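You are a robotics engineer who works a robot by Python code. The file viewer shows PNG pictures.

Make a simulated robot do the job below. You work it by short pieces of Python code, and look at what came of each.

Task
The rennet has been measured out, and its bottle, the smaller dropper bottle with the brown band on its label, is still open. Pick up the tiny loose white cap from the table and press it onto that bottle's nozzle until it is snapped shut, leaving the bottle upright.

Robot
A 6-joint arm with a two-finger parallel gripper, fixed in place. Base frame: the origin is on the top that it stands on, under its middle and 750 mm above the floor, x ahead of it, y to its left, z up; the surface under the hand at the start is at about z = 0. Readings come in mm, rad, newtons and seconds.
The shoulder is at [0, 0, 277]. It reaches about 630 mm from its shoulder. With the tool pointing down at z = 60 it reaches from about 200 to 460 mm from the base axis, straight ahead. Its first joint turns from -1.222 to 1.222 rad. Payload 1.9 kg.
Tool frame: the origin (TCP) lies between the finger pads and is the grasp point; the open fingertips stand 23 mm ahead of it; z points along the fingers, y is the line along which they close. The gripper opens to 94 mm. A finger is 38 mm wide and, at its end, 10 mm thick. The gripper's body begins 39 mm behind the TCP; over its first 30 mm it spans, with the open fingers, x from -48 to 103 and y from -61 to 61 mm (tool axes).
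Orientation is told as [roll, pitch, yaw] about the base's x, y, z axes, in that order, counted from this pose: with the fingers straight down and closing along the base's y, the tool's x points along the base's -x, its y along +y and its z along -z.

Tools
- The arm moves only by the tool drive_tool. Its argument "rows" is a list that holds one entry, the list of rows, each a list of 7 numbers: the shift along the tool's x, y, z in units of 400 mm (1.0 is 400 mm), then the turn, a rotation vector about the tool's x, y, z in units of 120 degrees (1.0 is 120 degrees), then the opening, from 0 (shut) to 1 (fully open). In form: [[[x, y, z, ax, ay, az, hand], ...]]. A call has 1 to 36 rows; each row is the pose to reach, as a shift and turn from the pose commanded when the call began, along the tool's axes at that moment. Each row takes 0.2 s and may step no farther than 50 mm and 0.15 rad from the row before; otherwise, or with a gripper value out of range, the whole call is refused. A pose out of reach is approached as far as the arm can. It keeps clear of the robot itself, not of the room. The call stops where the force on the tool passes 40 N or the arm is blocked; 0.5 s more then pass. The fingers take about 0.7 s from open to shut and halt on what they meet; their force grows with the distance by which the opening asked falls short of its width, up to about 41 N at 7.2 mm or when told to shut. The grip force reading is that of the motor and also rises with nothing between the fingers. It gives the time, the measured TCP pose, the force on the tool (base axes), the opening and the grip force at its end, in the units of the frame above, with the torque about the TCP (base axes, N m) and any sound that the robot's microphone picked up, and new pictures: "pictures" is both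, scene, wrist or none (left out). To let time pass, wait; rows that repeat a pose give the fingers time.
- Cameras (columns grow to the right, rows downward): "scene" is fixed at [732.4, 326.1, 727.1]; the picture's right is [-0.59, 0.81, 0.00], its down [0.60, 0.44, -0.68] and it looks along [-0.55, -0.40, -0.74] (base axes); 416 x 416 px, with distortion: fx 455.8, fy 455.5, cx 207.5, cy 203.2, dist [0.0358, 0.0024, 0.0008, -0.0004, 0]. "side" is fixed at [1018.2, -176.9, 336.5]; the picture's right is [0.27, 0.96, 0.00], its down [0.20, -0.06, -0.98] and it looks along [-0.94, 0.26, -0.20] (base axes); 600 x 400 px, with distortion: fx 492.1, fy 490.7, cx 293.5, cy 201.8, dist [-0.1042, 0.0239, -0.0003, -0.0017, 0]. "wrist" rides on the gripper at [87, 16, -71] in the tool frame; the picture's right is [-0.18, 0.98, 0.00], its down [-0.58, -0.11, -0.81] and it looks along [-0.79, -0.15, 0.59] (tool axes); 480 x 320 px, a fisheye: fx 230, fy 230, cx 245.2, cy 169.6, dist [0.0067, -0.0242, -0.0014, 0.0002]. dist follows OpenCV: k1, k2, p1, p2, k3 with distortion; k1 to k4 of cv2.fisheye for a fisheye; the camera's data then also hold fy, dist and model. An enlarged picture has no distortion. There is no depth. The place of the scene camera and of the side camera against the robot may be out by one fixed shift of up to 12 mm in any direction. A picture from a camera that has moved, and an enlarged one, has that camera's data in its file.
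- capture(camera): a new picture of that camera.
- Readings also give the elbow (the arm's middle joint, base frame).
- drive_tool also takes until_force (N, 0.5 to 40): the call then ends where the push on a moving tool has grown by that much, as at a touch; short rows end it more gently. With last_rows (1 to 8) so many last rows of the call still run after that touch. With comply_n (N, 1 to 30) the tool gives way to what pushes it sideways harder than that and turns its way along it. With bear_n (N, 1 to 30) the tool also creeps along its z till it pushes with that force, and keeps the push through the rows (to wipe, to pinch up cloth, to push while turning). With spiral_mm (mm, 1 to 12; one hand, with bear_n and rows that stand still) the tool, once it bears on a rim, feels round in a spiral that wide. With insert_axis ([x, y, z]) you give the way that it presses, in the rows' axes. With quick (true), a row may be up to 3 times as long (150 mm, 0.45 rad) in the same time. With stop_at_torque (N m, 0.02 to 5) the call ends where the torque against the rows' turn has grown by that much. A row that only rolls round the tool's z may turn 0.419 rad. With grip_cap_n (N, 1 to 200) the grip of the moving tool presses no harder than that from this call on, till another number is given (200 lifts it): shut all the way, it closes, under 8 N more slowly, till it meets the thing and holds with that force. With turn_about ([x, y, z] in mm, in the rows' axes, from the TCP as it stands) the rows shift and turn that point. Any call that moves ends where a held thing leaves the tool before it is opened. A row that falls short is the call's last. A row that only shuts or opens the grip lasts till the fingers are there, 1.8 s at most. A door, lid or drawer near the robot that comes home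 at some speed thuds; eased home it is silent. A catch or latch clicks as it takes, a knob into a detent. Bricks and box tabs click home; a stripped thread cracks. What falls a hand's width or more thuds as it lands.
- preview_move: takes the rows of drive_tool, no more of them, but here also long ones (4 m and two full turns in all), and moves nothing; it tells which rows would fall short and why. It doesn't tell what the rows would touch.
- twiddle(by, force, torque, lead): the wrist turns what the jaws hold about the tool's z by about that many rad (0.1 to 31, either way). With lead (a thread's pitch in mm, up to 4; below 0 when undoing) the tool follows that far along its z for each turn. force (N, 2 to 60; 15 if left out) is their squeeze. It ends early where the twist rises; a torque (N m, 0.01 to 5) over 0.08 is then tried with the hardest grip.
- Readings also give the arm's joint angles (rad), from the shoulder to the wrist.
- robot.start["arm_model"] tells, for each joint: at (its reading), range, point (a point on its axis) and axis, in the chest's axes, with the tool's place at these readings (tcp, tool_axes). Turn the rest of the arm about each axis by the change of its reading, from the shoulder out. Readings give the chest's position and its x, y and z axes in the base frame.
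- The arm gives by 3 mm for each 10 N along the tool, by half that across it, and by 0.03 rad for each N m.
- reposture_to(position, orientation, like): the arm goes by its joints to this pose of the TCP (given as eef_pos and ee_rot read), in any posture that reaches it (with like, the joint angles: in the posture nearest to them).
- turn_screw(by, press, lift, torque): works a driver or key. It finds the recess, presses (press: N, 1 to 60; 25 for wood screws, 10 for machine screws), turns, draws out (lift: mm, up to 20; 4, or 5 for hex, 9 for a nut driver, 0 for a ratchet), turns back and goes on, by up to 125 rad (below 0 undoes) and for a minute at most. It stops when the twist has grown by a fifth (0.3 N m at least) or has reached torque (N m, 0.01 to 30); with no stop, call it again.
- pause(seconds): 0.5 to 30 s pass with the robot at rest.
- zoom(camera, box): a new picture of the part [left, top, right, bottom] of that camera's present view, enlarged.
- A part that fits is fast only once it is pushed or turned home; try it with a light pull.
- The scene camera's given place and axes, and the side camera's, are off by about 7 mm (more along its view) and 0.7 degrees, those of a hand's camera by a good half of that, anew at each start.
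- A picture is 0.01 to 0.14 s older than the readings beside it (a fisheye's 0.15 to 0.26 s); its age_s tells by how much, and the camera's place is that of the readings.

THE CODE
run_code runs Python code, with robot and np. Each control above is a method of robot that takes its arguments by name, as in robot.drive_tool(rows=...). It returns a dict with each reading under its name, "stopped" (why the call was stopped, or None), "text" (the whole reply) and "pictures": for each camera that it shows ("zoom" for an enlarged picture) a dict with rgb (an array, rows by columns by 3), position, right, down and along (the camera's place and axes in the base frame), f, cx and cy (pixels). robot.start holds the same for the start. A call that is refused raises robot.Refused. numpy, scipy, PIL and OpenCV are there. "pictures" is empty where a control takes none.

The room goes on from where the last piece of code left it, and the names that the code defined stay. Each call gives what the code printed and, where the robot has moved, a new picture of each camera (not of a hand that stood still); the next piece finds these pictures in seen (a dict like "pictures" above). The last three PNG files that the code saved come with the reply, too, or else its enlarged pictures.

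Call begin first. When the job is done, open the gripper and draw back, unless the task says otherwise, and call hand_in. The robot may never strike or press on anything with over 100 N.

Request:
begin()

```text
The code runs in /workdir/runs/start0.
time_s: 0.0
eef_pos: [257.0, 164.8, 252.6]
ee_rot: [0.001, 0.0, 0.0]
force: [0.0, 0.6, 0.1]
wrist_torque: [-0.01, 0.0, 0.01]
width: 93.7
grip_force: 0.1
joint angles: [-0.569, 0.389, 0.0, 1.738, -0.326, 1.189, 0.243]
elbow: [100.7, 66.2, 509.8]
chest position: [0.0, -0.6, 276.3]
chest axes: [[1.0, -0.0002, 0.0], [0.0002, 1.0, 0.0], [0.0, 0.0, 1.0]]
at 0 s; pictures: scene, wrist, side
```

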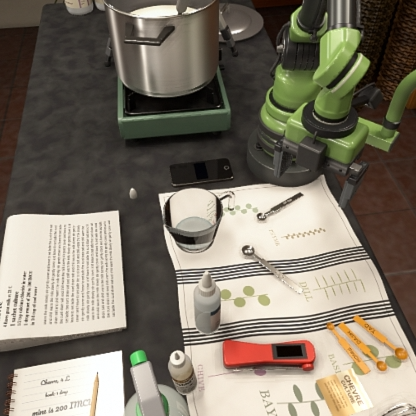

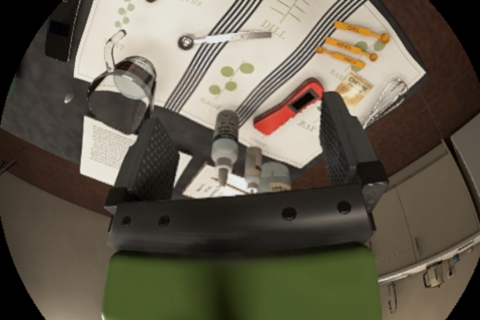

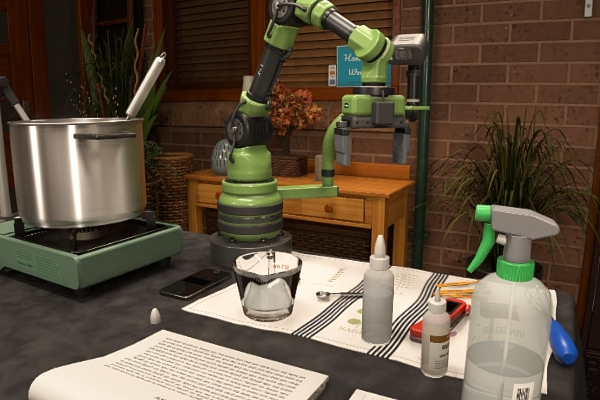

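```python
print({k:v for k,v in robot.start.items() if k!='pictures'})
for k,v in robot.start['pictures'].items():
    print(k,{a:b for a,b in v.items() if a!='rgb'})
from PIL import Image
z=robot.zoom(camera='side',box=[400,270,480,390]); Image.fromarray(z['pictures']['zoom']['rgb']).save('a.png'); print({a:b for a,b in z['pictures']['zoom'].items() if a!='rgb'})
z=robot.zoom(camera='side',box=[125,290,185,340]); Image.fromarray(z['pictures']['zoom']['rgb']).save('b.png')
z=robot.zoom(camera='scene',box=[120,320,230,416]); Image.fromarray(z['pictures']['zoom']['rgb']).save('c.png')
```

```text
{'stopped': None, 'text': 'time_s: 0.0\neef_pos: [257.0, 164.8, 252.6]\nee_rot: [0.001, 0.0, 0.0]\nforce: [0.0, 0.6, 0.1]\nwrist_torque: [-0.01, 0.0, 0.01]\nwidth: 93.7\ngrip_force: 0.1\njoint angles: [-0.569, 0.389, 0.0, 1.738, -0.326, 1.189, 0.243]\nelbow: [100.7, 66.2, 509.8]\nchest position: [0.0, -0.6, 276.3]\nchest axes: [[1.0, -0.0002, 0.0], [0.0002, 1.0, 0.0], [0.0, 0.0, 1.0]]', 'time_s': 0.0, 'eef_pos': [257.0, 164.8, 252.6], 'ee_rot': [0.001, 0.0, 0.0], 'force': [0.0, 0.6, 0.1], 'wrist_torque': [-0.01, 0.0, 0.01], 'width': 93.7, 'grip_force': 0.1, 'joint angles': [-0.569, 0.389, 0.0, 1.738, -0.326, 1.189, 0.243], 'elbow': [100.7, 66.2, 509.8], 'chest position': [0.0, -0.6, 276.3], 'chest axes': [[1.0, -0.0002, 0.0], [0.0002, 1.0, 0.0], [0.0, 0.0, 1.0]], 'arm_model': {'at': [-0.56828, 0.38991, 0.0, 1.7387, -0.32568, 1.18892, 0.2419], 'range': [[-1.18682, 1.18682], [-1.46608, 2.05949], [0.0, 0.0], [0.03491, 2.56563], [-2.86234, 2.86234], [-2.86234, 2.86234], [-3.00197, 3.00197]], 'point': [[0.0, 0.0, -107.0], [0.0, 0.0, 0.0], [24.8, 15.8, 71.5], [101.5, 64.8, 229.0], [158.7, 101.3, 215.4], [257.1, 164.1, 142.5], [257.1, 164.2, 82.5]], 'axis': [[0.0, 0.0, -1.0], [-0.5381,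 0.8429, 0.0], [0.0, 0.0, 0.0], [-0.5381, 0.8429, 0.0], [0.7151, 0.4565, -0.5293], [-0.2074, 0.841, -0.4998], [0.0, 0.0005, -1.0]], 'slides': [False, False, False, False, False, False, False], 'tcp': [257.1, 164.2, -24.5], 'tool_axes': [[-1.0, 0.0001, 0.0], [0.0001, 1.0, 0.0005], [0.0, 0.0005, -1.0]]}}
scene {'position': array([732.4, 326.1, 727.1]), 'right': array([-0.59  ,  0.8074,  0.    ]), 'down': array([ 0.5954,  0.4351, -0.6754]), 'along': array([-0.5453, -0.3985, -0.7375]), 'f': 455.8, 'cx': 207.5, 'cy': 203.2, 'fy': 455.5, 'dist': array([ 0.0358,  0.0024,  0.0008, -0.0004,  0.    ]), 'model': 'radial', 'age_s': 0.046}
wrist {'position': array([169.5, 178.9, 324.3]), 'right': array([1.831e-01, 9.831e-01, 8.000e-04]), 'down': array([ 0.5812, -0.1089,  0.8065]), 'along': array([ 0.7929, -0.1472, -0.5914]), 'f': 230.0, 'cx': 245.2, 'cy': 169.6, 'fy': 230.0, 'dist': array([ 0.0067, -0.0242, -0.0014,  0.0002]), 'model': 'fisheye', 'age_s': 0.215}
side {'position': array([1018.2, -176.9,  336.5]), 'right': array([0.2698, 0.9629, 0.    ]), 'down': array([ 0.1967, -0.0551, -0.9789]), 'along': array([-0.9426,  0.2641, -0.2042]), 'f': 492.1, 'cx': 293.5, 'cy': 201.8, 'fy': 490.7, 'dist': array([-0.1042,  0.0239, -0.0003, -0.0017,  0.    ]), 'model': 'radial', 'age_s': 0.042}
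{'position': array([1018.2, -176.9,  336.5]), 'right': array([0.2698, 0.9629, 0.    ]), 'down': array([ 0.1967, -0.0551, -0.9789]), 'along': array([-0.9426,  0.2641, -0.2042]), 'f': 1545.4, 'cx': -171.6, 'cy': -216.6, 'age_s': 0.042}
at 0 s; pictures: a.png, b.png, c.png
```

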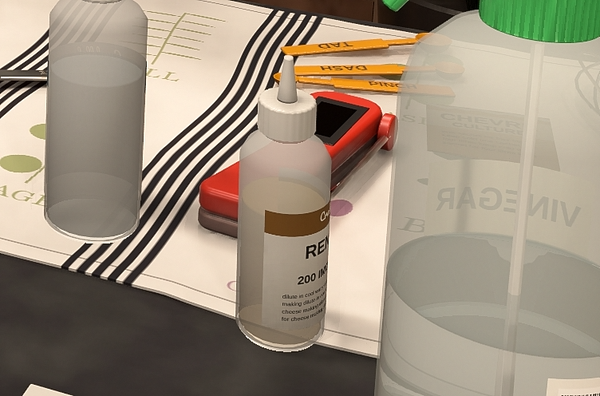

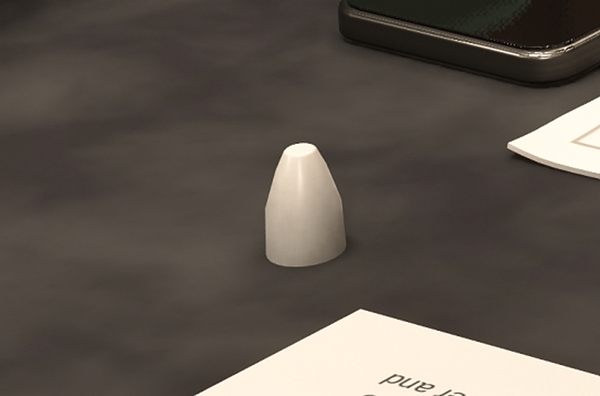

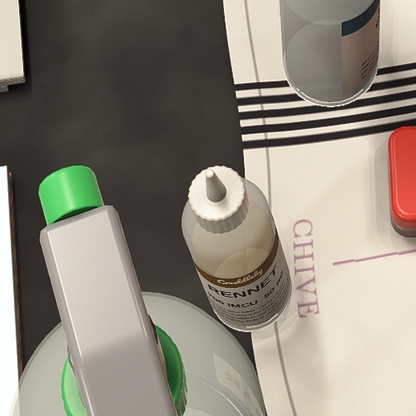

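```python
import cv2
from scipy.spatial.transform import Rotation as Rot
np.set_printoptions(precision=2,suppress=True)
def Kof(p): return np.array([[p['f'],0,p['cx']],[0,p.get('fy',p['f']),p['cy']],[0,0,1.]])
def Rof(p): return np.array([p['right'],p['down'],p['along']])
def ray(p,u,v):
    pt=np.array([[[u,v]]],float)
    if p.get('model')=='fisheye':
        x=(u-p['cx'])/p['f']; y=(v-p['cy'])/p['fy']; td=np.hypot(x,y); k=p['dist']; t=td
        for i in range(30):
            t=td/(1+k[0]*t**2+k[1]*t**4+k[2]*t**6+k[3]*t**8)
        d=np.array([x/td*np.sin(t),y/td*np.sin(t),np.cos(t)])
    elif p.get('model')=='radial':
        n=cv2.undistortPoints(pt,Kof(p),np.array(p['dist'],float))[0,0]; d=np.array([n[0],n[1],1])
    else:
        d=np.array([(u-p['cx'])/p['f'],(v-p['cy'])/p.get('fy',p['f']),1])
    d=Rof(p).T@d
    return np.array(p['position'],float),d/np.linalg.norm(d)
def proj(p,P):
    c=Rof(p)@(np.array(P,float)-p['position'])
    if p.get('model')=='fisheye':
        r=np.hypot(c[0],c[1]); t=np.arctan2(r,c[2]); k=p['dist']; td=t*(1+k[0]*t**2+k[1]*t**4+k[2]*t**6+k[3]*t**8)
        return np.array([p['cx']+p['f']*td*c[0]/r,p['cy']+p['fy']*td*c[1]/r])
    if p.get('model')=='radial':
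        return cv2.projectPoints(c.reshape(1,3),np.zeros(3),np.zeros(3),Kof(p),np.array(p['dist'],float))[0][0,0]
    return np.array([p['cx']+p['f']*c[0]/c[2],p['cy']+p.get('fy',p['f'])*c[1]/c[2]])
def tri(rays):
    A=np.zeros((3,3));b=np.zeros(3)
    for o,d in rays:
        M=np.eye(3)-np.outer(d,d);A+=M;b+=M@o
    P=np.linalg.solve(A,b)
    return P,[float(np.linalg.norm((np.eye(3)-np.outer(d,d))@(P-o))) for o,d in rays]
def onz(r,z):
    o,d=r; return o+d*(z-o[2])/d[2]
S0=robot.start['pictures']
sc,sd,wr=S0['scene'],S0['side'],S0['wrist']
for n,a,b in [('cap top',(132,188),(155,309)),('nozzle',(175.5,351),(437.5,288)),('big tip',(206.5,271),(380.5,236)),('spray nozzle',(137,356),(478,213))]:
    print(n,tri([ray(sc,*a),ray(sd,*b)]))
print('cap base',onz(ray(sc,134,196),0),onz(ray(sd,155.5,322),0),onz(ray(wr,67,99),5))
print('bottle base',onz(ray(sd,434,372),0), onz(ray(sc,186,385),0))
print('big base',onz(ray(sd,377,337),0))
print('glass',onz(ray(sd,268,312),0))
def save(p,name,s=1):
    im=Image.fromarray(p['rgb'])
    if s!=1: im=im.resize((int(im.width*s),int(im.height*s)),Image.LANCZOS)
    im.save(name)
save(sc,'a.png',2.4);save(sd,'b.png',2);save(wr,'c.png',2)
```

```text
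cap top (array([ 280.21, -199.58,   25.58]), [8.911062661532604, 8.911062661532556])
nozzle (array([538.44, 130.71, 120.69]), [5.148171647885487, 5.148171647885469])
big tip (array([429.24, 104.94, 159.08]), [7.078289297306006, 7.078289297305995])
spray nozzle (array([601.91, 132.7 , 225.68]), [3.8988428217944158, 3.8988428217943945])
cap base [ 272.54 -209.54    0.  ] [ 288.22 -194.26    0.  ] [ 295.43 -208.97    5.  ]
bottle base [533.77 144.08   0.  ] [528.69 135.3    0.  ]
big base [424.79 115.24   0.  ]
glass [296.4 -17.4   0. ]
at 0 s; pictures: a.png, b.png, c.png
```

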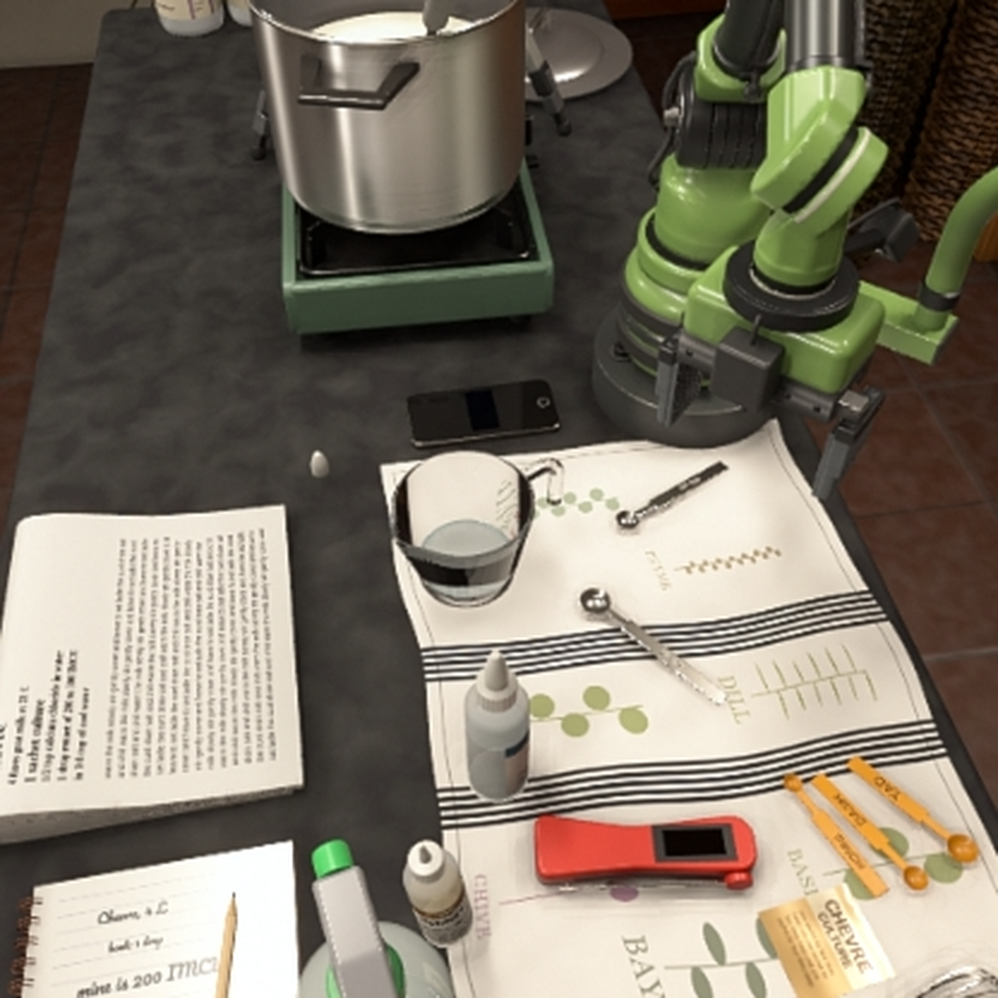

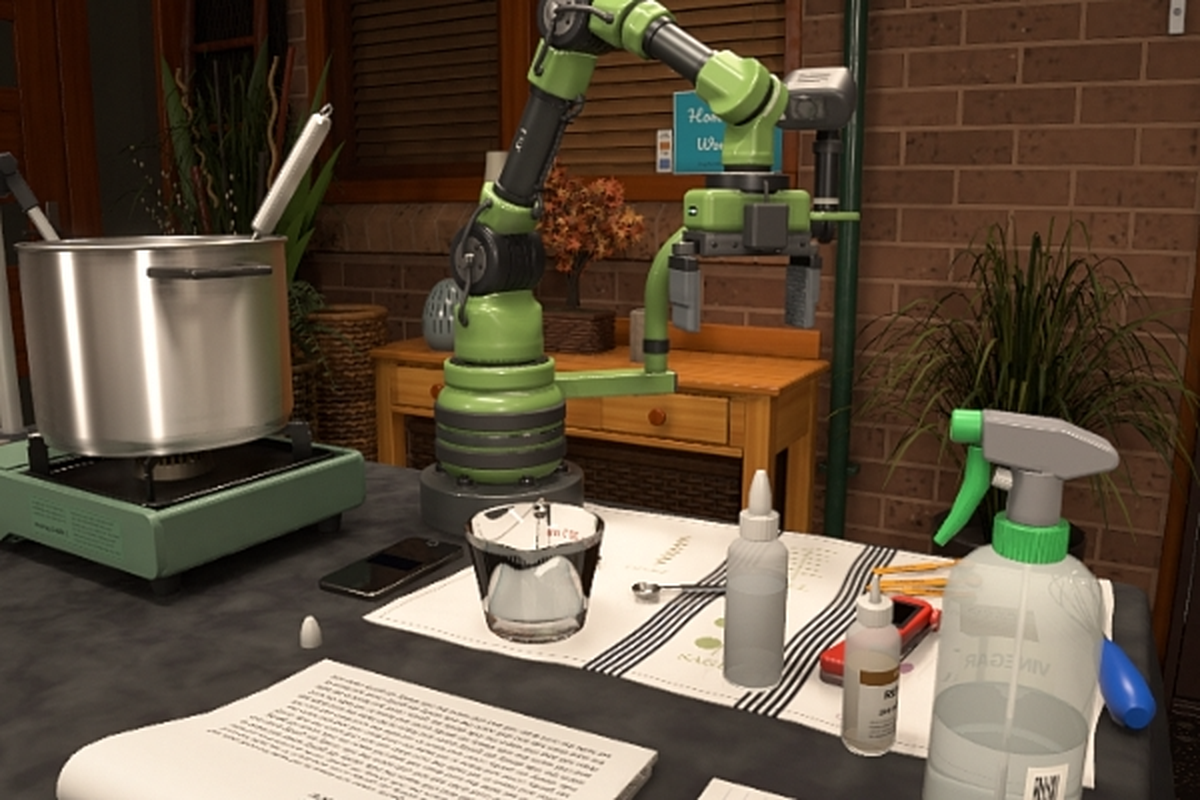

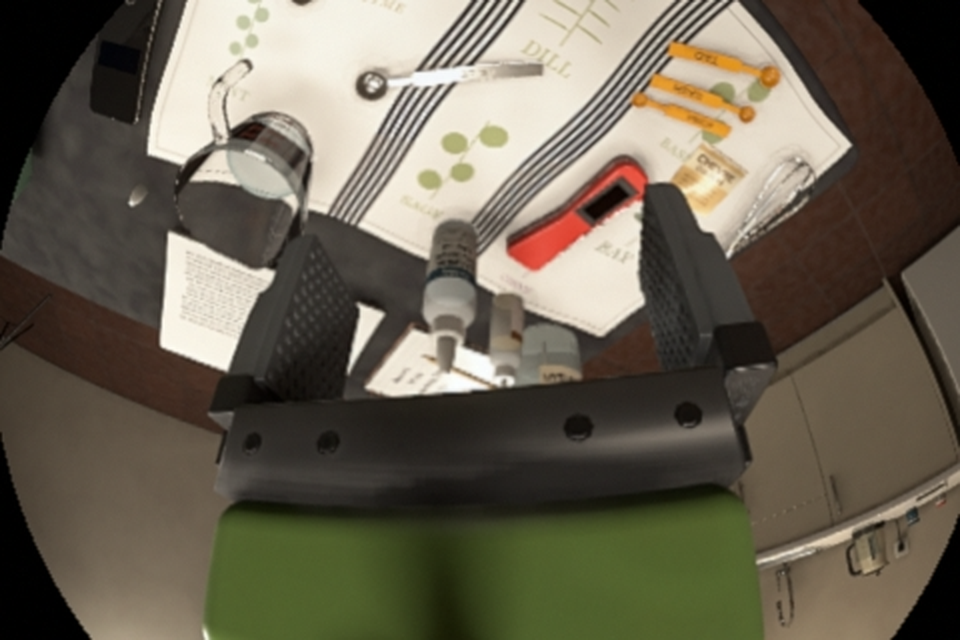

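```python
from scipy.optimize import least_squares
AM=robot.start['arm_model']; chest=np.array([0,-0.6,276.3])
R0=np.diag([-1.,1,-1])
def Rfrom(e): return Rot.from_euler('xyz',e).as_matrix()@R0
def efrom(R): return Rot.from_matrix(R@R0.T).as_euler('xyz')
def fk(q,pts=False):
    R=np.eye(3);t=np.zeros(3);out=[]
    for i in range(7):
        a=np.array(AM['axis'][i]);p=np.array(AM['point'][i])
        out.append(R@p+t+chest)
        if np.linalg.norm(a)<.5: continue
        Ri=Rot.from_rotvec(a/np.linalg.norm(a)*(q[i]-AM['at'][i])).as_matrix()
        t=t+R@(p-Ri@p);R=R@Ri
    P=R@np.array(AM['tcp'])+t+chest; RR=R@np.array(AM['tool_axes']).T
    return (P,RR,out) if pts else (P,RR)
idx=[0,1,3,4,5,6]; rng=np.array(AM['range'])[idx]
def ik(P,R,q0):
    def f(x):
        q=np.zeros(7);q[idx]=x;p,r=fk(q)
        return np.r_[p-P,200*Rot.from_matrix(r@R.T).as_rotvec()]
    s=least_squares(f,np.clip(np.array(q0)[idx],rng[:,0]+1e-3,rng[:,1]-1e-3),bounds=(rng[:,0],rng[:,1]))
    q=np.zeros(7);q[idx]=s.x
    return q,np.linalg.norm(s.fun)
def allik(P,R,n=25):
    sols=[];rs=np.random.RandomState(0)
    for i in range(n):
        q0=np.zeros(7);q0[idx]=rs.uniform(rng[:,0],rng[:,1])
        q,e=ik(P,R,q0)
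        if e<.5 and not any(np.abs(q-s).max()<.05 for s in sols): sols.append(q)
    return sols
def Rt(bear,tilt,flip=True):
    return Rot.from_euler('z',bear,degrees=True).as_matrix()@Rot.from_euler('y',-tilt,degrees=True).as_matrix()@Rot.from_euler('z',180 if flip else 0,degrees=True).as_matrix()@R0
print(Rt(0,40))
for n,P,b in [('cap',(285,-200,31),-35),('cap hi',(285,-200,200),-35),('cap',(285,-200,31),-15),('noz',(533,135,128),14),('noz',(533,135,128),0),('noz',(533,135,128),-10),('noz',(533,135,128),35),('nozhi',(533,135,220),14)]:
    for t in (35,40,45):
        print(n,b,t,allik(np.array(P),Rt(b,t),12))
z=robot.zoom(camera='side',box=[320,70,440,180]); save(z['pictures']['zoom'],'a.png',1.5)
z=robot.zoom(camera='scene',box=[270,70,400,215]); save(z['pictures']['zoom'],'b.png',2)
z=robot.zoom(camera='wrist',box=[90,60,400,240]); save(z['pictures']['zoom'],'c.png',2)
```

```text
[[ 0.77 -0.    0.64]
 [-0.   -1.    0.  ]
 [ 0.64 -0.   -0.77]]
cap -35 35 [array([ 0.61,  1.1 ,  0.  ,  2.1 ,  0.2 , -0.78, -2.94])]
cap -35 40 [array([ 0.61,  1.14,  0.  ,  2.14,  0.26, -0.97, -2.88])]
cap -35 45 [array([ 0.61,  1.18,  0.  ,  2.17,  0.32, -1.16, -2.82]), array([ 0.61,  1.18,  0.  ,  2.17,  2.82,  1.16, -0.32])]
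cap hi -35 35 []
cap hi -35 40 []
cap hi -35 45 []
cap -15 35 [array([ 0.74,  1.1 ,  0.  ,  2.07,  2.49,  0.74, -0.21]), array([ 0.74,  1.1 ,  0.  ,  2.06, -0.27, -0.74, -2.97])]
cap -15 40 [array([ 0.76,  1.14,  0.  ,  2.1 ,  2.45,  0.91, -0.3 ]), array([ 0.76,  1.14,  0.  ,  2.1 , -0.21, -0.91, -2.96])]
cap -15 45 [array([ 0.78,  1.18,  0.  ,  2.12,  2.4 ,  1.08, -0.39]), array([ 0.78,  1.18,  0.  ,  2.12, -0.16, -1.08, -2.95])]
noz 14 35 [array([-0.25,  1.33,  0.  ,  0.6 , -0.19,  0.7 ,  2.97])]
noz 14 40 []
noz 14 45 []
noz 0 35 [array([-0.3 ,  1.37,  0.  ,  0.5 , -0.48,  0.81, -2.89])]
noz 0 40 [array([-0.31,  1.29,  0.  ,  0.74,  2.84, -0.55,  0.77]), array([-0.31,  1.29,  0.  ,  0.74, -0.58,  0.55, -2.65])]
noz 0 45 [array([-0.32,  1.25,  0.  ,  0.88,  2.49, -0.38,  1.04]), array([-0.32,  1.25,  0.  ,  0.88, -0.84,  0.38, -2.3 ])]
noz -10 35 []
noz -10 40 [array([-0.35,  1.36,  0.  ,  0.59,  2.78, -0.75,  1.07]), array([-0.35,  1.36,  0.  ,  0.59, -0.75,  0.75, -2.46])]
noz -10 45 [array([-0.36,  1.31,  0.  ,  0.76,  2.47, -0.6 ,  1.3 ]), array([-0.36,  1.31,  0.  ,  0.76, -0.97,  0.6 , -2.15])]
noz 35 35 [array([-0.18,  1.45,  0.  ,  0.33,  0.08,  0.96,  2.29]), array([-0.18,  1.45,  0.  ,  0.33, -2.55, -0.96, -0.34])]
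noz 35 40 [array([-0.16,  1.33,  0.  ,  0.65,  0.36,  0.67,  2.16]), array([-0.17,  1.33,  0.  ,  0.65, -2.44, -0.67, -0.64])]
noz 35 45 [array([-0.15,  1.28,  0.  ,  0.81,  0.68,  0.52,  1.92]), array([-0.15,  1.28,  0.  ,  0.81, -2.2 , -0.52, -0.96])]
nozhi 14 35 [array([-0.25,  1.23,  0.  ,  0.37, -0.3 ,  1.09,  2.85]), array([-0.25,  1.23,  0.  ,  0.37, -2.85, -1.09,  0.3 ]), array([-0.25,  1.37,  0.  ,  0.06, -2.78, -1.3 ,  0.37])]
nozhi 14 40 [array([-0.25,  1.1 ,  0.  ,  0.71, -0.2 ,  0.74,  2.96])]
nozhi 14 45 []
at 0 s; pictures: a.png, b.png, c.png
```

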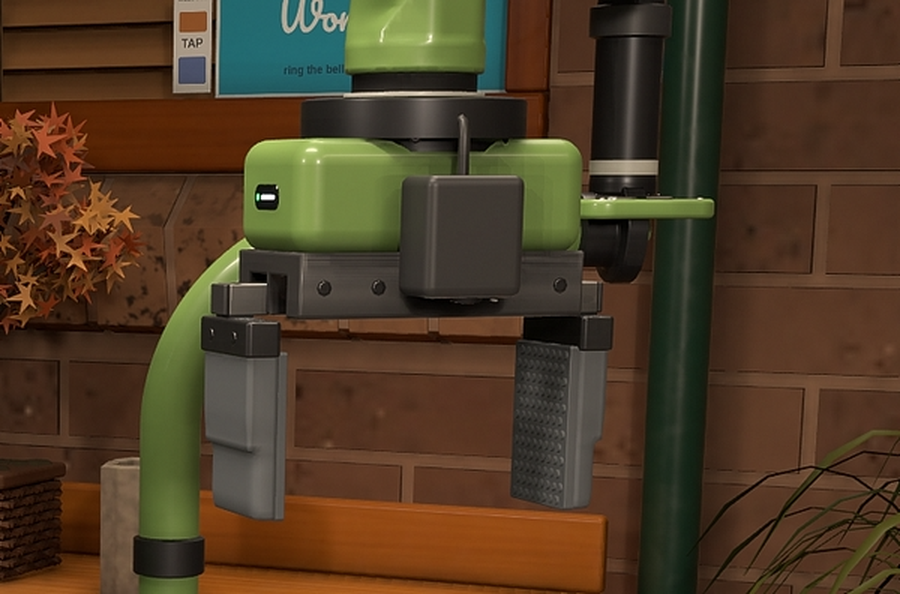

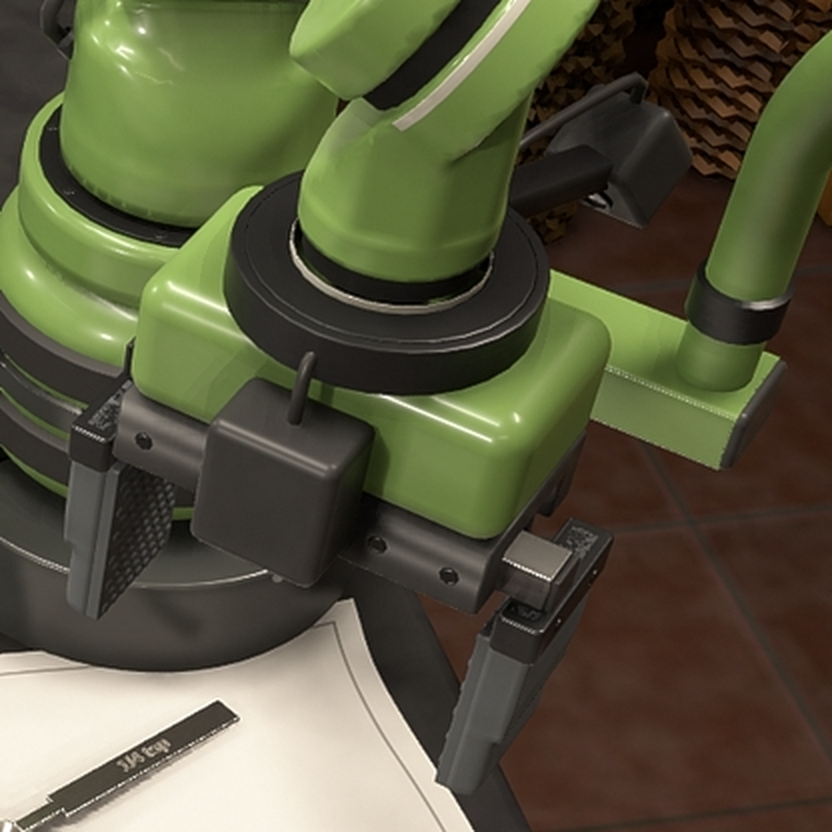

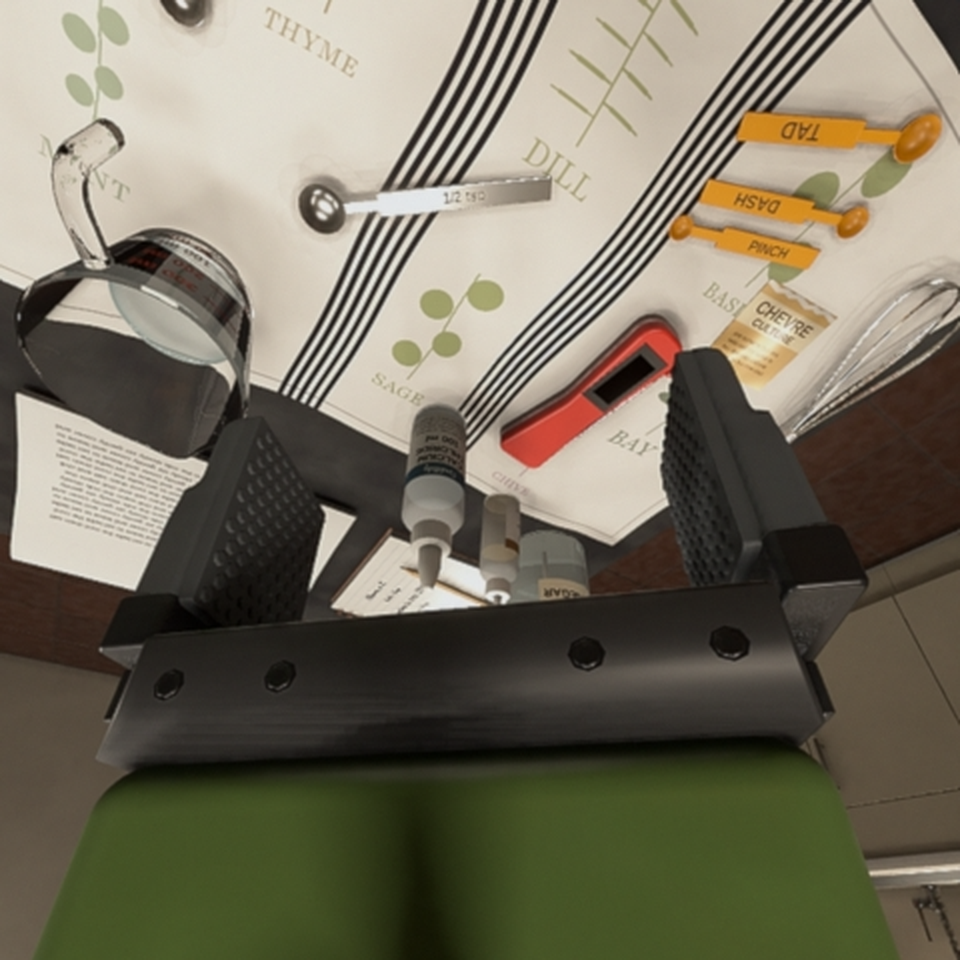

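```python
st={'P':np.array(robot.start['eef_pos'],float),'R':Rfrom([0,0,0]),'g':1.0,'last':robot.start}
def interp(P0,R0_,P1,R1,step=25,astep=0.1,ease=True):
    rv=Rot.from_matrix(R0_.T@R1).as_rotvec()
    n=max(1,int(np.ceil(max(np.linalg.norm(P1-P0)/step,np.linalg.norm(rv)/astep)-1e-9)))
    return [(P0+(P1-P0)*k/n,R0_@Rot.from_rotvec(rv*k/n).as_matrix()) for k in range(1,n+1)]
def torows(poses,g):
    return [[float(x) for x in np.r_[st['R'].T@(P-st['P'])/400,Rot.from_matrix(st['R'].T@R).as_rotvec()/np.radians(120),g]] for P,R in poses]
def show(r):
    print({k:r[k] for k in ('time_s','eef_pos','ee_rot','force','wrist_torque','width','grip_force','joint angles','stopped') if k in r})
    for l in r['text'].split('\n'):
        if l.split(':')[0] not in ('time_s','eef_pos','ee_rot','force','wrist_torque','width','grip_force','joint angles','elbow','chest position','chest axes'): print('  >',l)
def run(poses,g=None,quiet=False,**kw):
    if g is None: g=st['g']
    for i in range(0,len(poses),36):
        ch=poses[i:i+36]
        r=robot.drive_tool(rows=[torows(ch,g)],**kw); st['last']=r; st['g']=g
        if r['stopped']:
            st['P']=np.array(r['eef_pos'],float); st['R']=Rfrom(r['ee_rot']); show(r); return r
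        st['P'],st['R']=ch[-1]
    if not quiet: show(r)
    e=np.array(r['eef_pos'])-st['P']
    if np.linalg.norm(e)>2.5: print('OFF',e)
    return r
def goto(P,R=None,g=None,step=25,astep=0.1,**kw):
    if R is None: R=st['R']
    return run(interp(st['P'],st['R'],np.array(P,float),R,step,astep),g,**kw)
def sim(way,q=None,P=None,R=None):
    q=np.array(st['last']['joint angles']) if q is None else q
    P=st['P'] if P is None else P; R=st['R'] if R is None else R
    for P1,R1 in way:
        P1=np.array(P1,float); mx=0;me=0;m6=9
        for p,r in interp(P,R,P1,R1,15,0.06):
            q1,e=ik(p,r,q); mx=max(mx,np.abs(q1-q).max()); me=max(me,e); q=q1; m6=min(m6,abs(q[5]))
        P,R=P1,R1
        print(P1,q,'maxstep %.2f err %.1f min|q6| %.2f'%(mx,me,m6))
    return q
Rz=lambda d:Rot.from_euler('z',d,degrees=True).as_matrix()
way=[((300,150,290),Rz(85)@R0),((330,140,290),Rz(168)@R0),((430,130,280),Rt(-8,40)),((500,130,230),Rt(-8,40)),((533,135,160),Rt(-8,40)),((533,135,125),Rt(-8,40)),((533,135,230),Rt(-8,40)),((430,60,240),Rt(-25,40)),((340,-120,200),Rt(-60,40)),((285,-200,120),Rt(-70,40)),((285,-200,31),Rt(-70,40))]
sim(way)
for n,a,b in [('stove front corner',(121,121),(78,257)),('stove front corner2',(230,111),(182,228)),('book corner',(118,211),(163,330))]:
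    print(n,tri([ray(sc,*a),ray(sd,*b)]))
```

```text
[300. 150. 290.] [-0.47  0.46  0.    1.43 -0.43  1.49 -1.45] maxstep 0.07 err 0.0 min|q6| 1.21
[330. 140. 290.] [-0.4   0.55  0.    1.26 -0.47  1.58 -3.  ] maxstep 0.06 err 0.0 min|q6| 1.49
[430. 130. 280.] [-0.42  0.59  0.    1.45 -0.84  0.69 -2.3 ] maxstep 0.10 err 0.0 min|q6| 0.69
[500. 130. 230.] [-0.35  0.94  0.    1.   -0.73  0.74 -2.49] maxstep 0.10 err 0.0 min|q6| 0.68
[533. 135. 160.] [-0.34  1.27  0.    0.63 -0.7   0.77 -2.56] maxstep 0.09 err 0.0 min|q6| 0.72
[533. 135. 125.] [-0.34  1.35  0.    0.62 -0.73  0.7  -2.48] maxstep 0.03 err 0.0 min|q6| 0.70
[533. 135. 230.] [-0.34  1.2   0.    0.44 -0.67  1.05 -2.8 ] maxstep 0.09 err 0.0 min|q6| 0.73
[430.  60. 240.] [-0.31  0.63  0.    1.58 -1.09  0.67 -1.87] maxstep 0.28 err 0.0 min|q6| 0.67
[ 340. -120.  200.] [ 0.09  0.55  0.    2.01 -1.53  0.66 -1.17] maxstep 0.07 err 0.0 min|q6| 0.66
[ 285. -200.  120.] [ 0.38  0.79  0.    2.14 -2.23  0.67 -0.47] maxstep 0.09 err 0.0 min|q6| 0.62
[ 285. -200.   31.] [ 0.38  1.14  0.    2.01 -2.52  0.82 -0.2 ] maxstep 0.07 err 0.0 min|q6| 0.69
stove front corner (array([ 174.07, -320.64,   85.12]), [6.8434061955779955, 6.843406195578067])
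stove front corner2 (array([  -2.71, -140.92,   81.26]), [10.930088325797746, 10.930088325797781])
book corner (array([ 338.45, -188.01,   15.05]), [6.981065762033538, 6.981065762033489])
at 0 s; pictures: none, as the robot has not moved
```

```python
goto((300,150,290),Rz(80)@R0,quiet=True)
goto((330,140,295),Rz(155)@R0,quiet=True)
goto((430,130,290),Rt(-8,40))
```

```text
{'time_s': 8.9, 'eef_pos': [428.9, 128.2, 289.3], 'ee_rot': [-0.001, 0.7, 3.003], 'force': [0.3, 0.6, 0.0], 'wrist_torque': [-0.04, 0.04, 0.0], 'width': 93.7, 'grip_force': 0.1, 'joint angles': [-0.417, 0.574, 0.0, 1.429, -0.813, 0.712, -2.344], 'stopped': None}
  > joints allow a turn about the tool's z of: [5.236, -0.524]
at 9 s; pictures: scene, wrist, side
```

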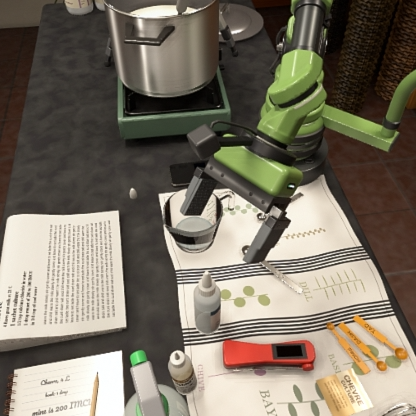

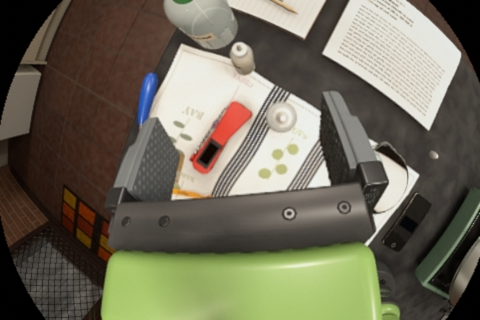

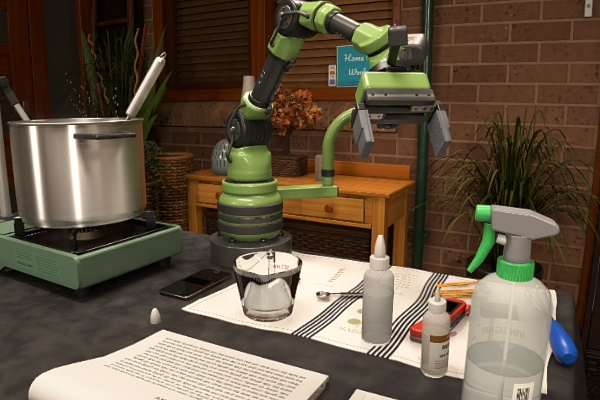

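```python
V={}
def zm(cam,P,half=40,name=None,key=None,s=1):
    p=robot.capture(camera=cam)['pictures'][cam]
    u,v=proj(p,P); H,W=p['rgb'].shape[:2]
    l=int(np.clip(round(u-half),0,W-2*half)); t=int(np.clip(round(v-half),0,H-2*half))
    z=robot.zoom(camera=cam,box=[l,t,l+2*half,t+2*half])['pictures']['zoom']
    if name: save(z,name,s)
    if key: V[key]=z
    return z
z=zm('wrist',(535,133,100),40,'a.png','n1',2); print({a:b for a,b in z.items() if a!='rgb'}, z['rgb'].shape, proj(z,(535,133,118)))
goto((500,135,260),Rt(-8,40))
z=zm('wrist',(535,133,100),40,'b.png','n2',2); print(proj(z,(535,133,118)))
```

```text
{'position': array([448.2, 110.6, 399.5]), 'right': array([-0.27, -0.95, -0.12]), 'down': array([-0.94,  0.24,  0.24]), 'along': array([-0.2 ,  0.18, -0.96]), 'f': 1005.7, 'cx': 278.8, 'cy': 818.0, 'age_s': 0.215} (480, 480, 3) [233.24 252.97]
{'time_s': 10.4, 'eef_pos': [500.2, 134.0, 259.6], 'ee_rot': [-0.001, 0.7, 3.001], 'force': [1.3, 0.0, -0.9], 'wrist_torque': [0.02, -0.02, 0.02], 'width': 93.7, 'grip_force': 0.0, 'joint angles': [-0.361, 0.911, 0.0, 0.918, -0.702, 0.855, -2.602], 'stopped': None}
  > joints allow a turn about the tool's z of: [5.585, -0.349]
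[229.89 253.17]
at 10 s; pictures: scene, wrist, side, a.png, b.png
```

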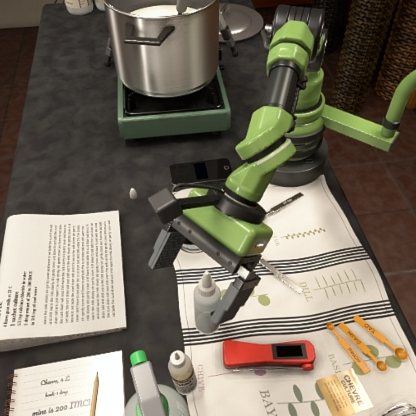

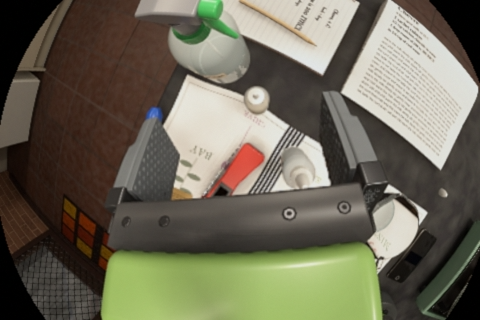

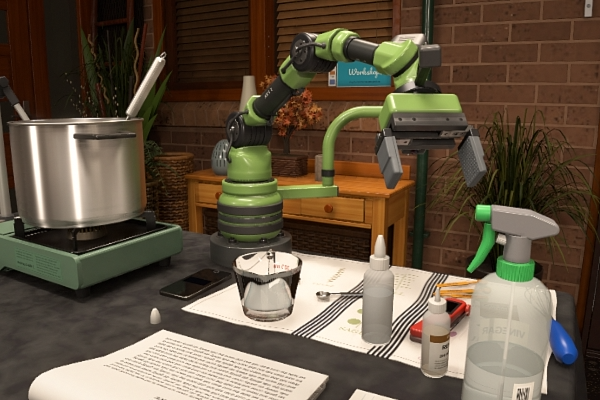

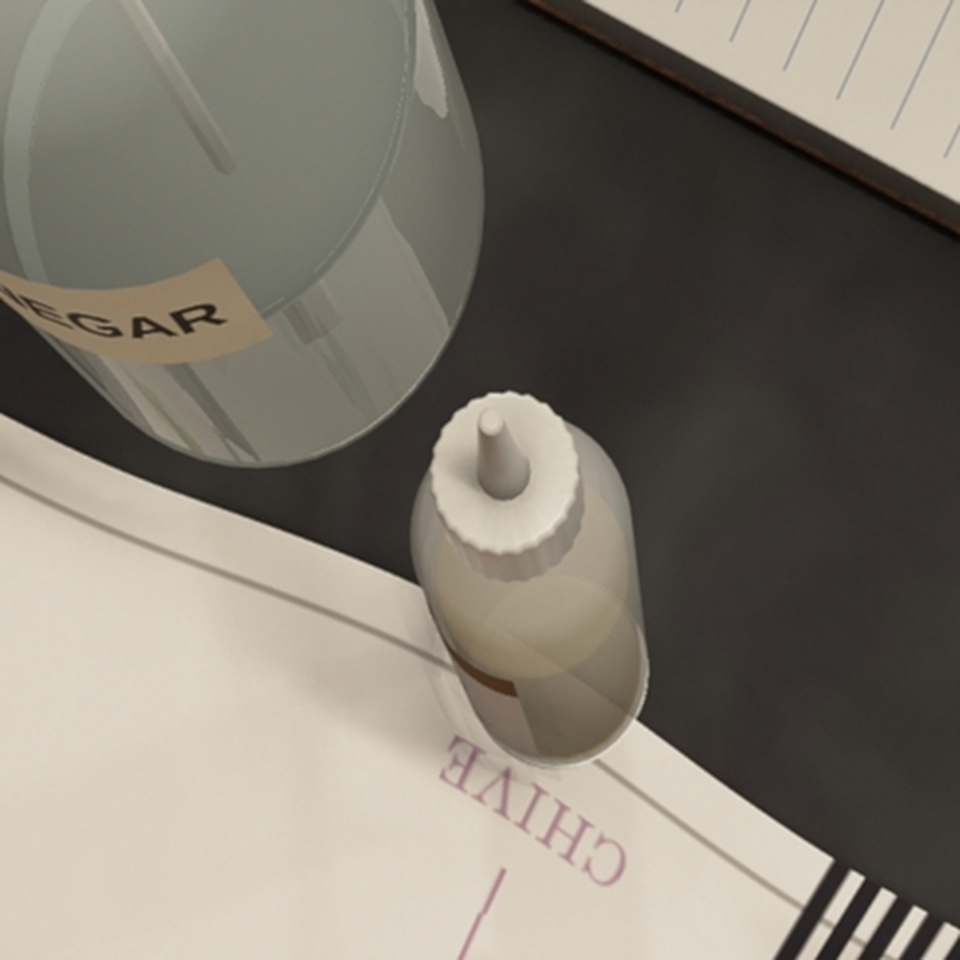

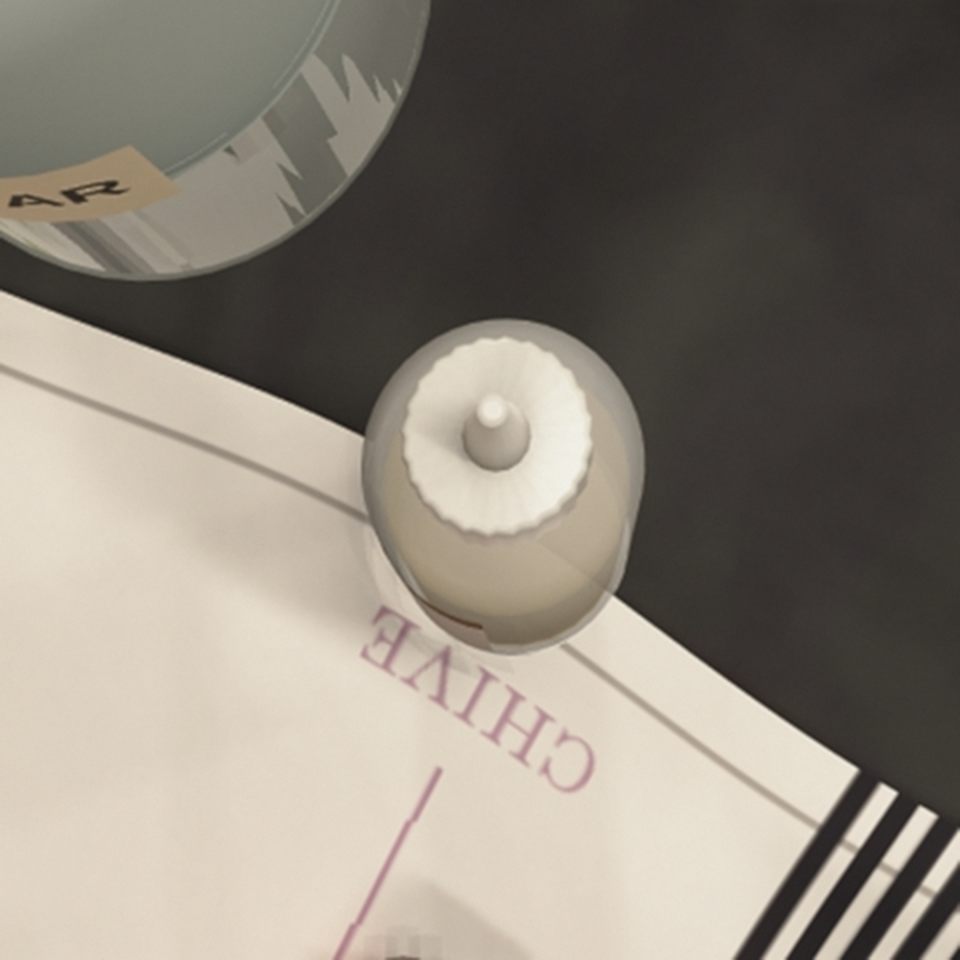

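```python
def rz(key,u,v,s=2): return ray(V[key],(u+.5)/s-.5,(v+.5)/s-.5)
print('tip',tri([rz('n1',490,421),rz('n2',491,411)]))
print('collar',tri([rz('n1',505,473),rz('n2',497,436)]))
z=zm('wrist',(603,135,215),45,'a.png','s2',2)
z=zm('side',(603,135,200),45,'b.png','ss',1.5)
z=zm('side',(539,131,105),20,'c.png','ns',1.5)
```

```text
tip (array([542.55, 127.4 , 120.72]), [0.16779122912511565, 0.16779122912510536])
collar (array([541.69, 128.29, 103.77]), [0.20722903346006416, 0.20722903346006397])
at 10 s; pictures: a.png, b.png, c.png
```

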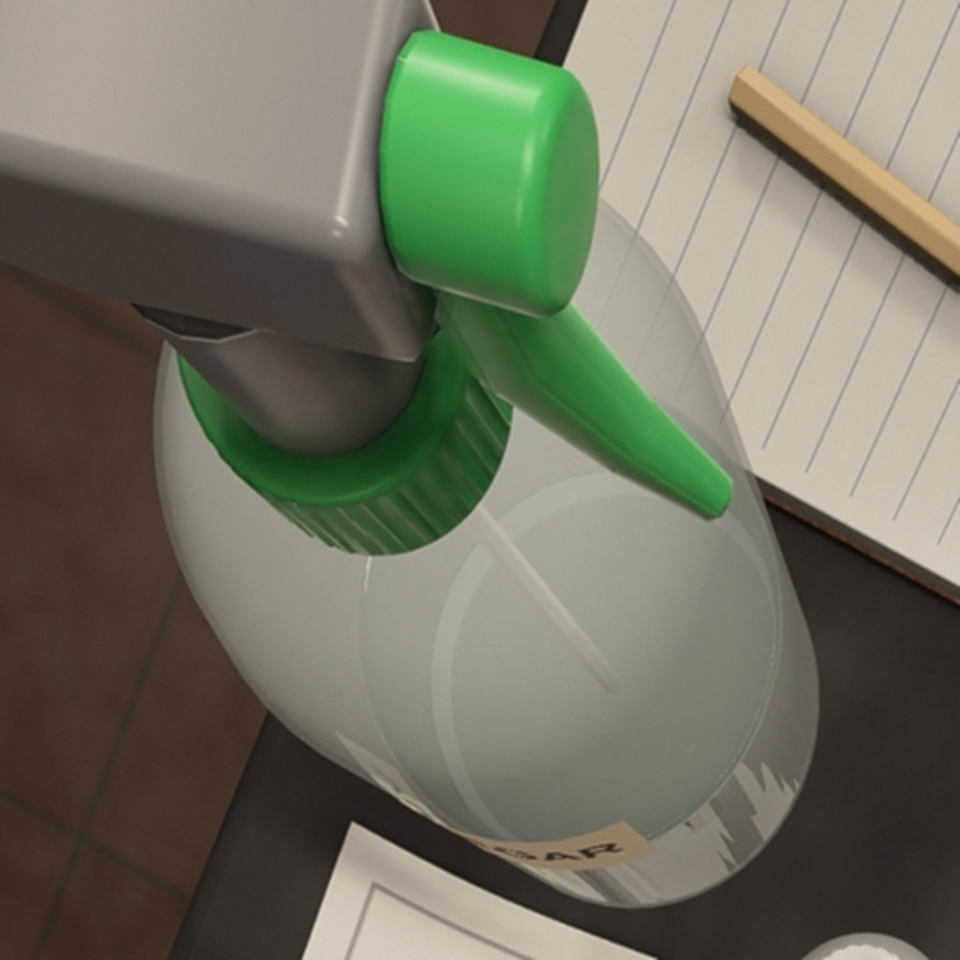

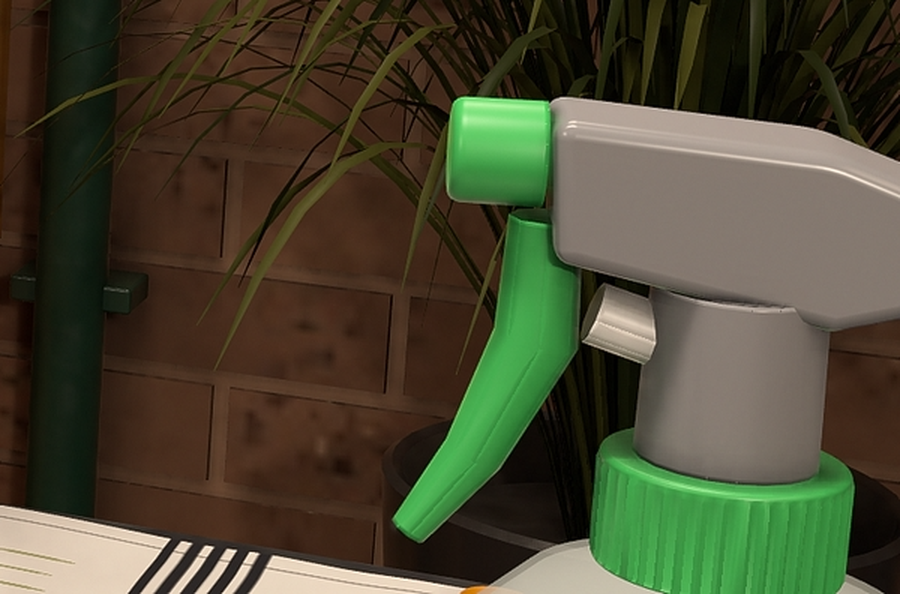

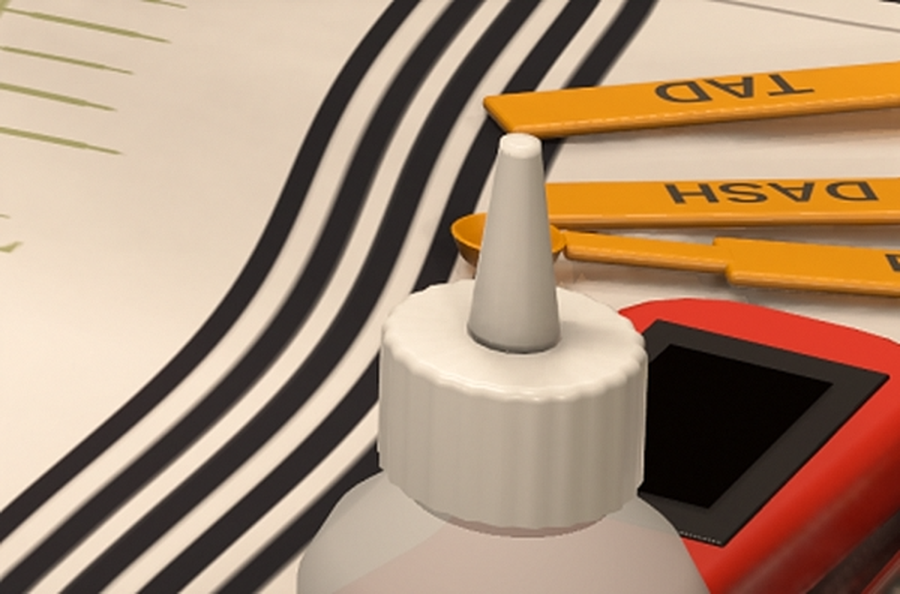

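```python
print('spray front',tri([rz('s2',575,195),rz('ss',450,150,1.5)]))
print('trigger',tri([rz('s2',722,498),rz('ss',408,530,1.5)]))
print('tip',tri([rz('n1',490,421),rz('n2',491,411),rz('ns',520,145,1.5)]))
goto((430,60,260),Rt(-25,40),quiet=True)
goto((345,-110,220),Rt(-58,40),quiet=True)
robot.pause(seconds=0.5)
z=zm('wrist',(285,-200,10),40,'a.png','c1',2)
```

```text
spray front (array([600.66, 130.98, 222.55]), [3.678287498501453, 3.678287498501491])
trigger (array([599.56, 129.28, 159.65]), [3.7735800361778082, 3.7735800361778167])
tip (array([543.67, 129.03, 120.08]), [1.937877217589173, 1.7696452440979984, 3.6832744779276636])
at 15 s; pictures: scene, wrist, side, a.png
```

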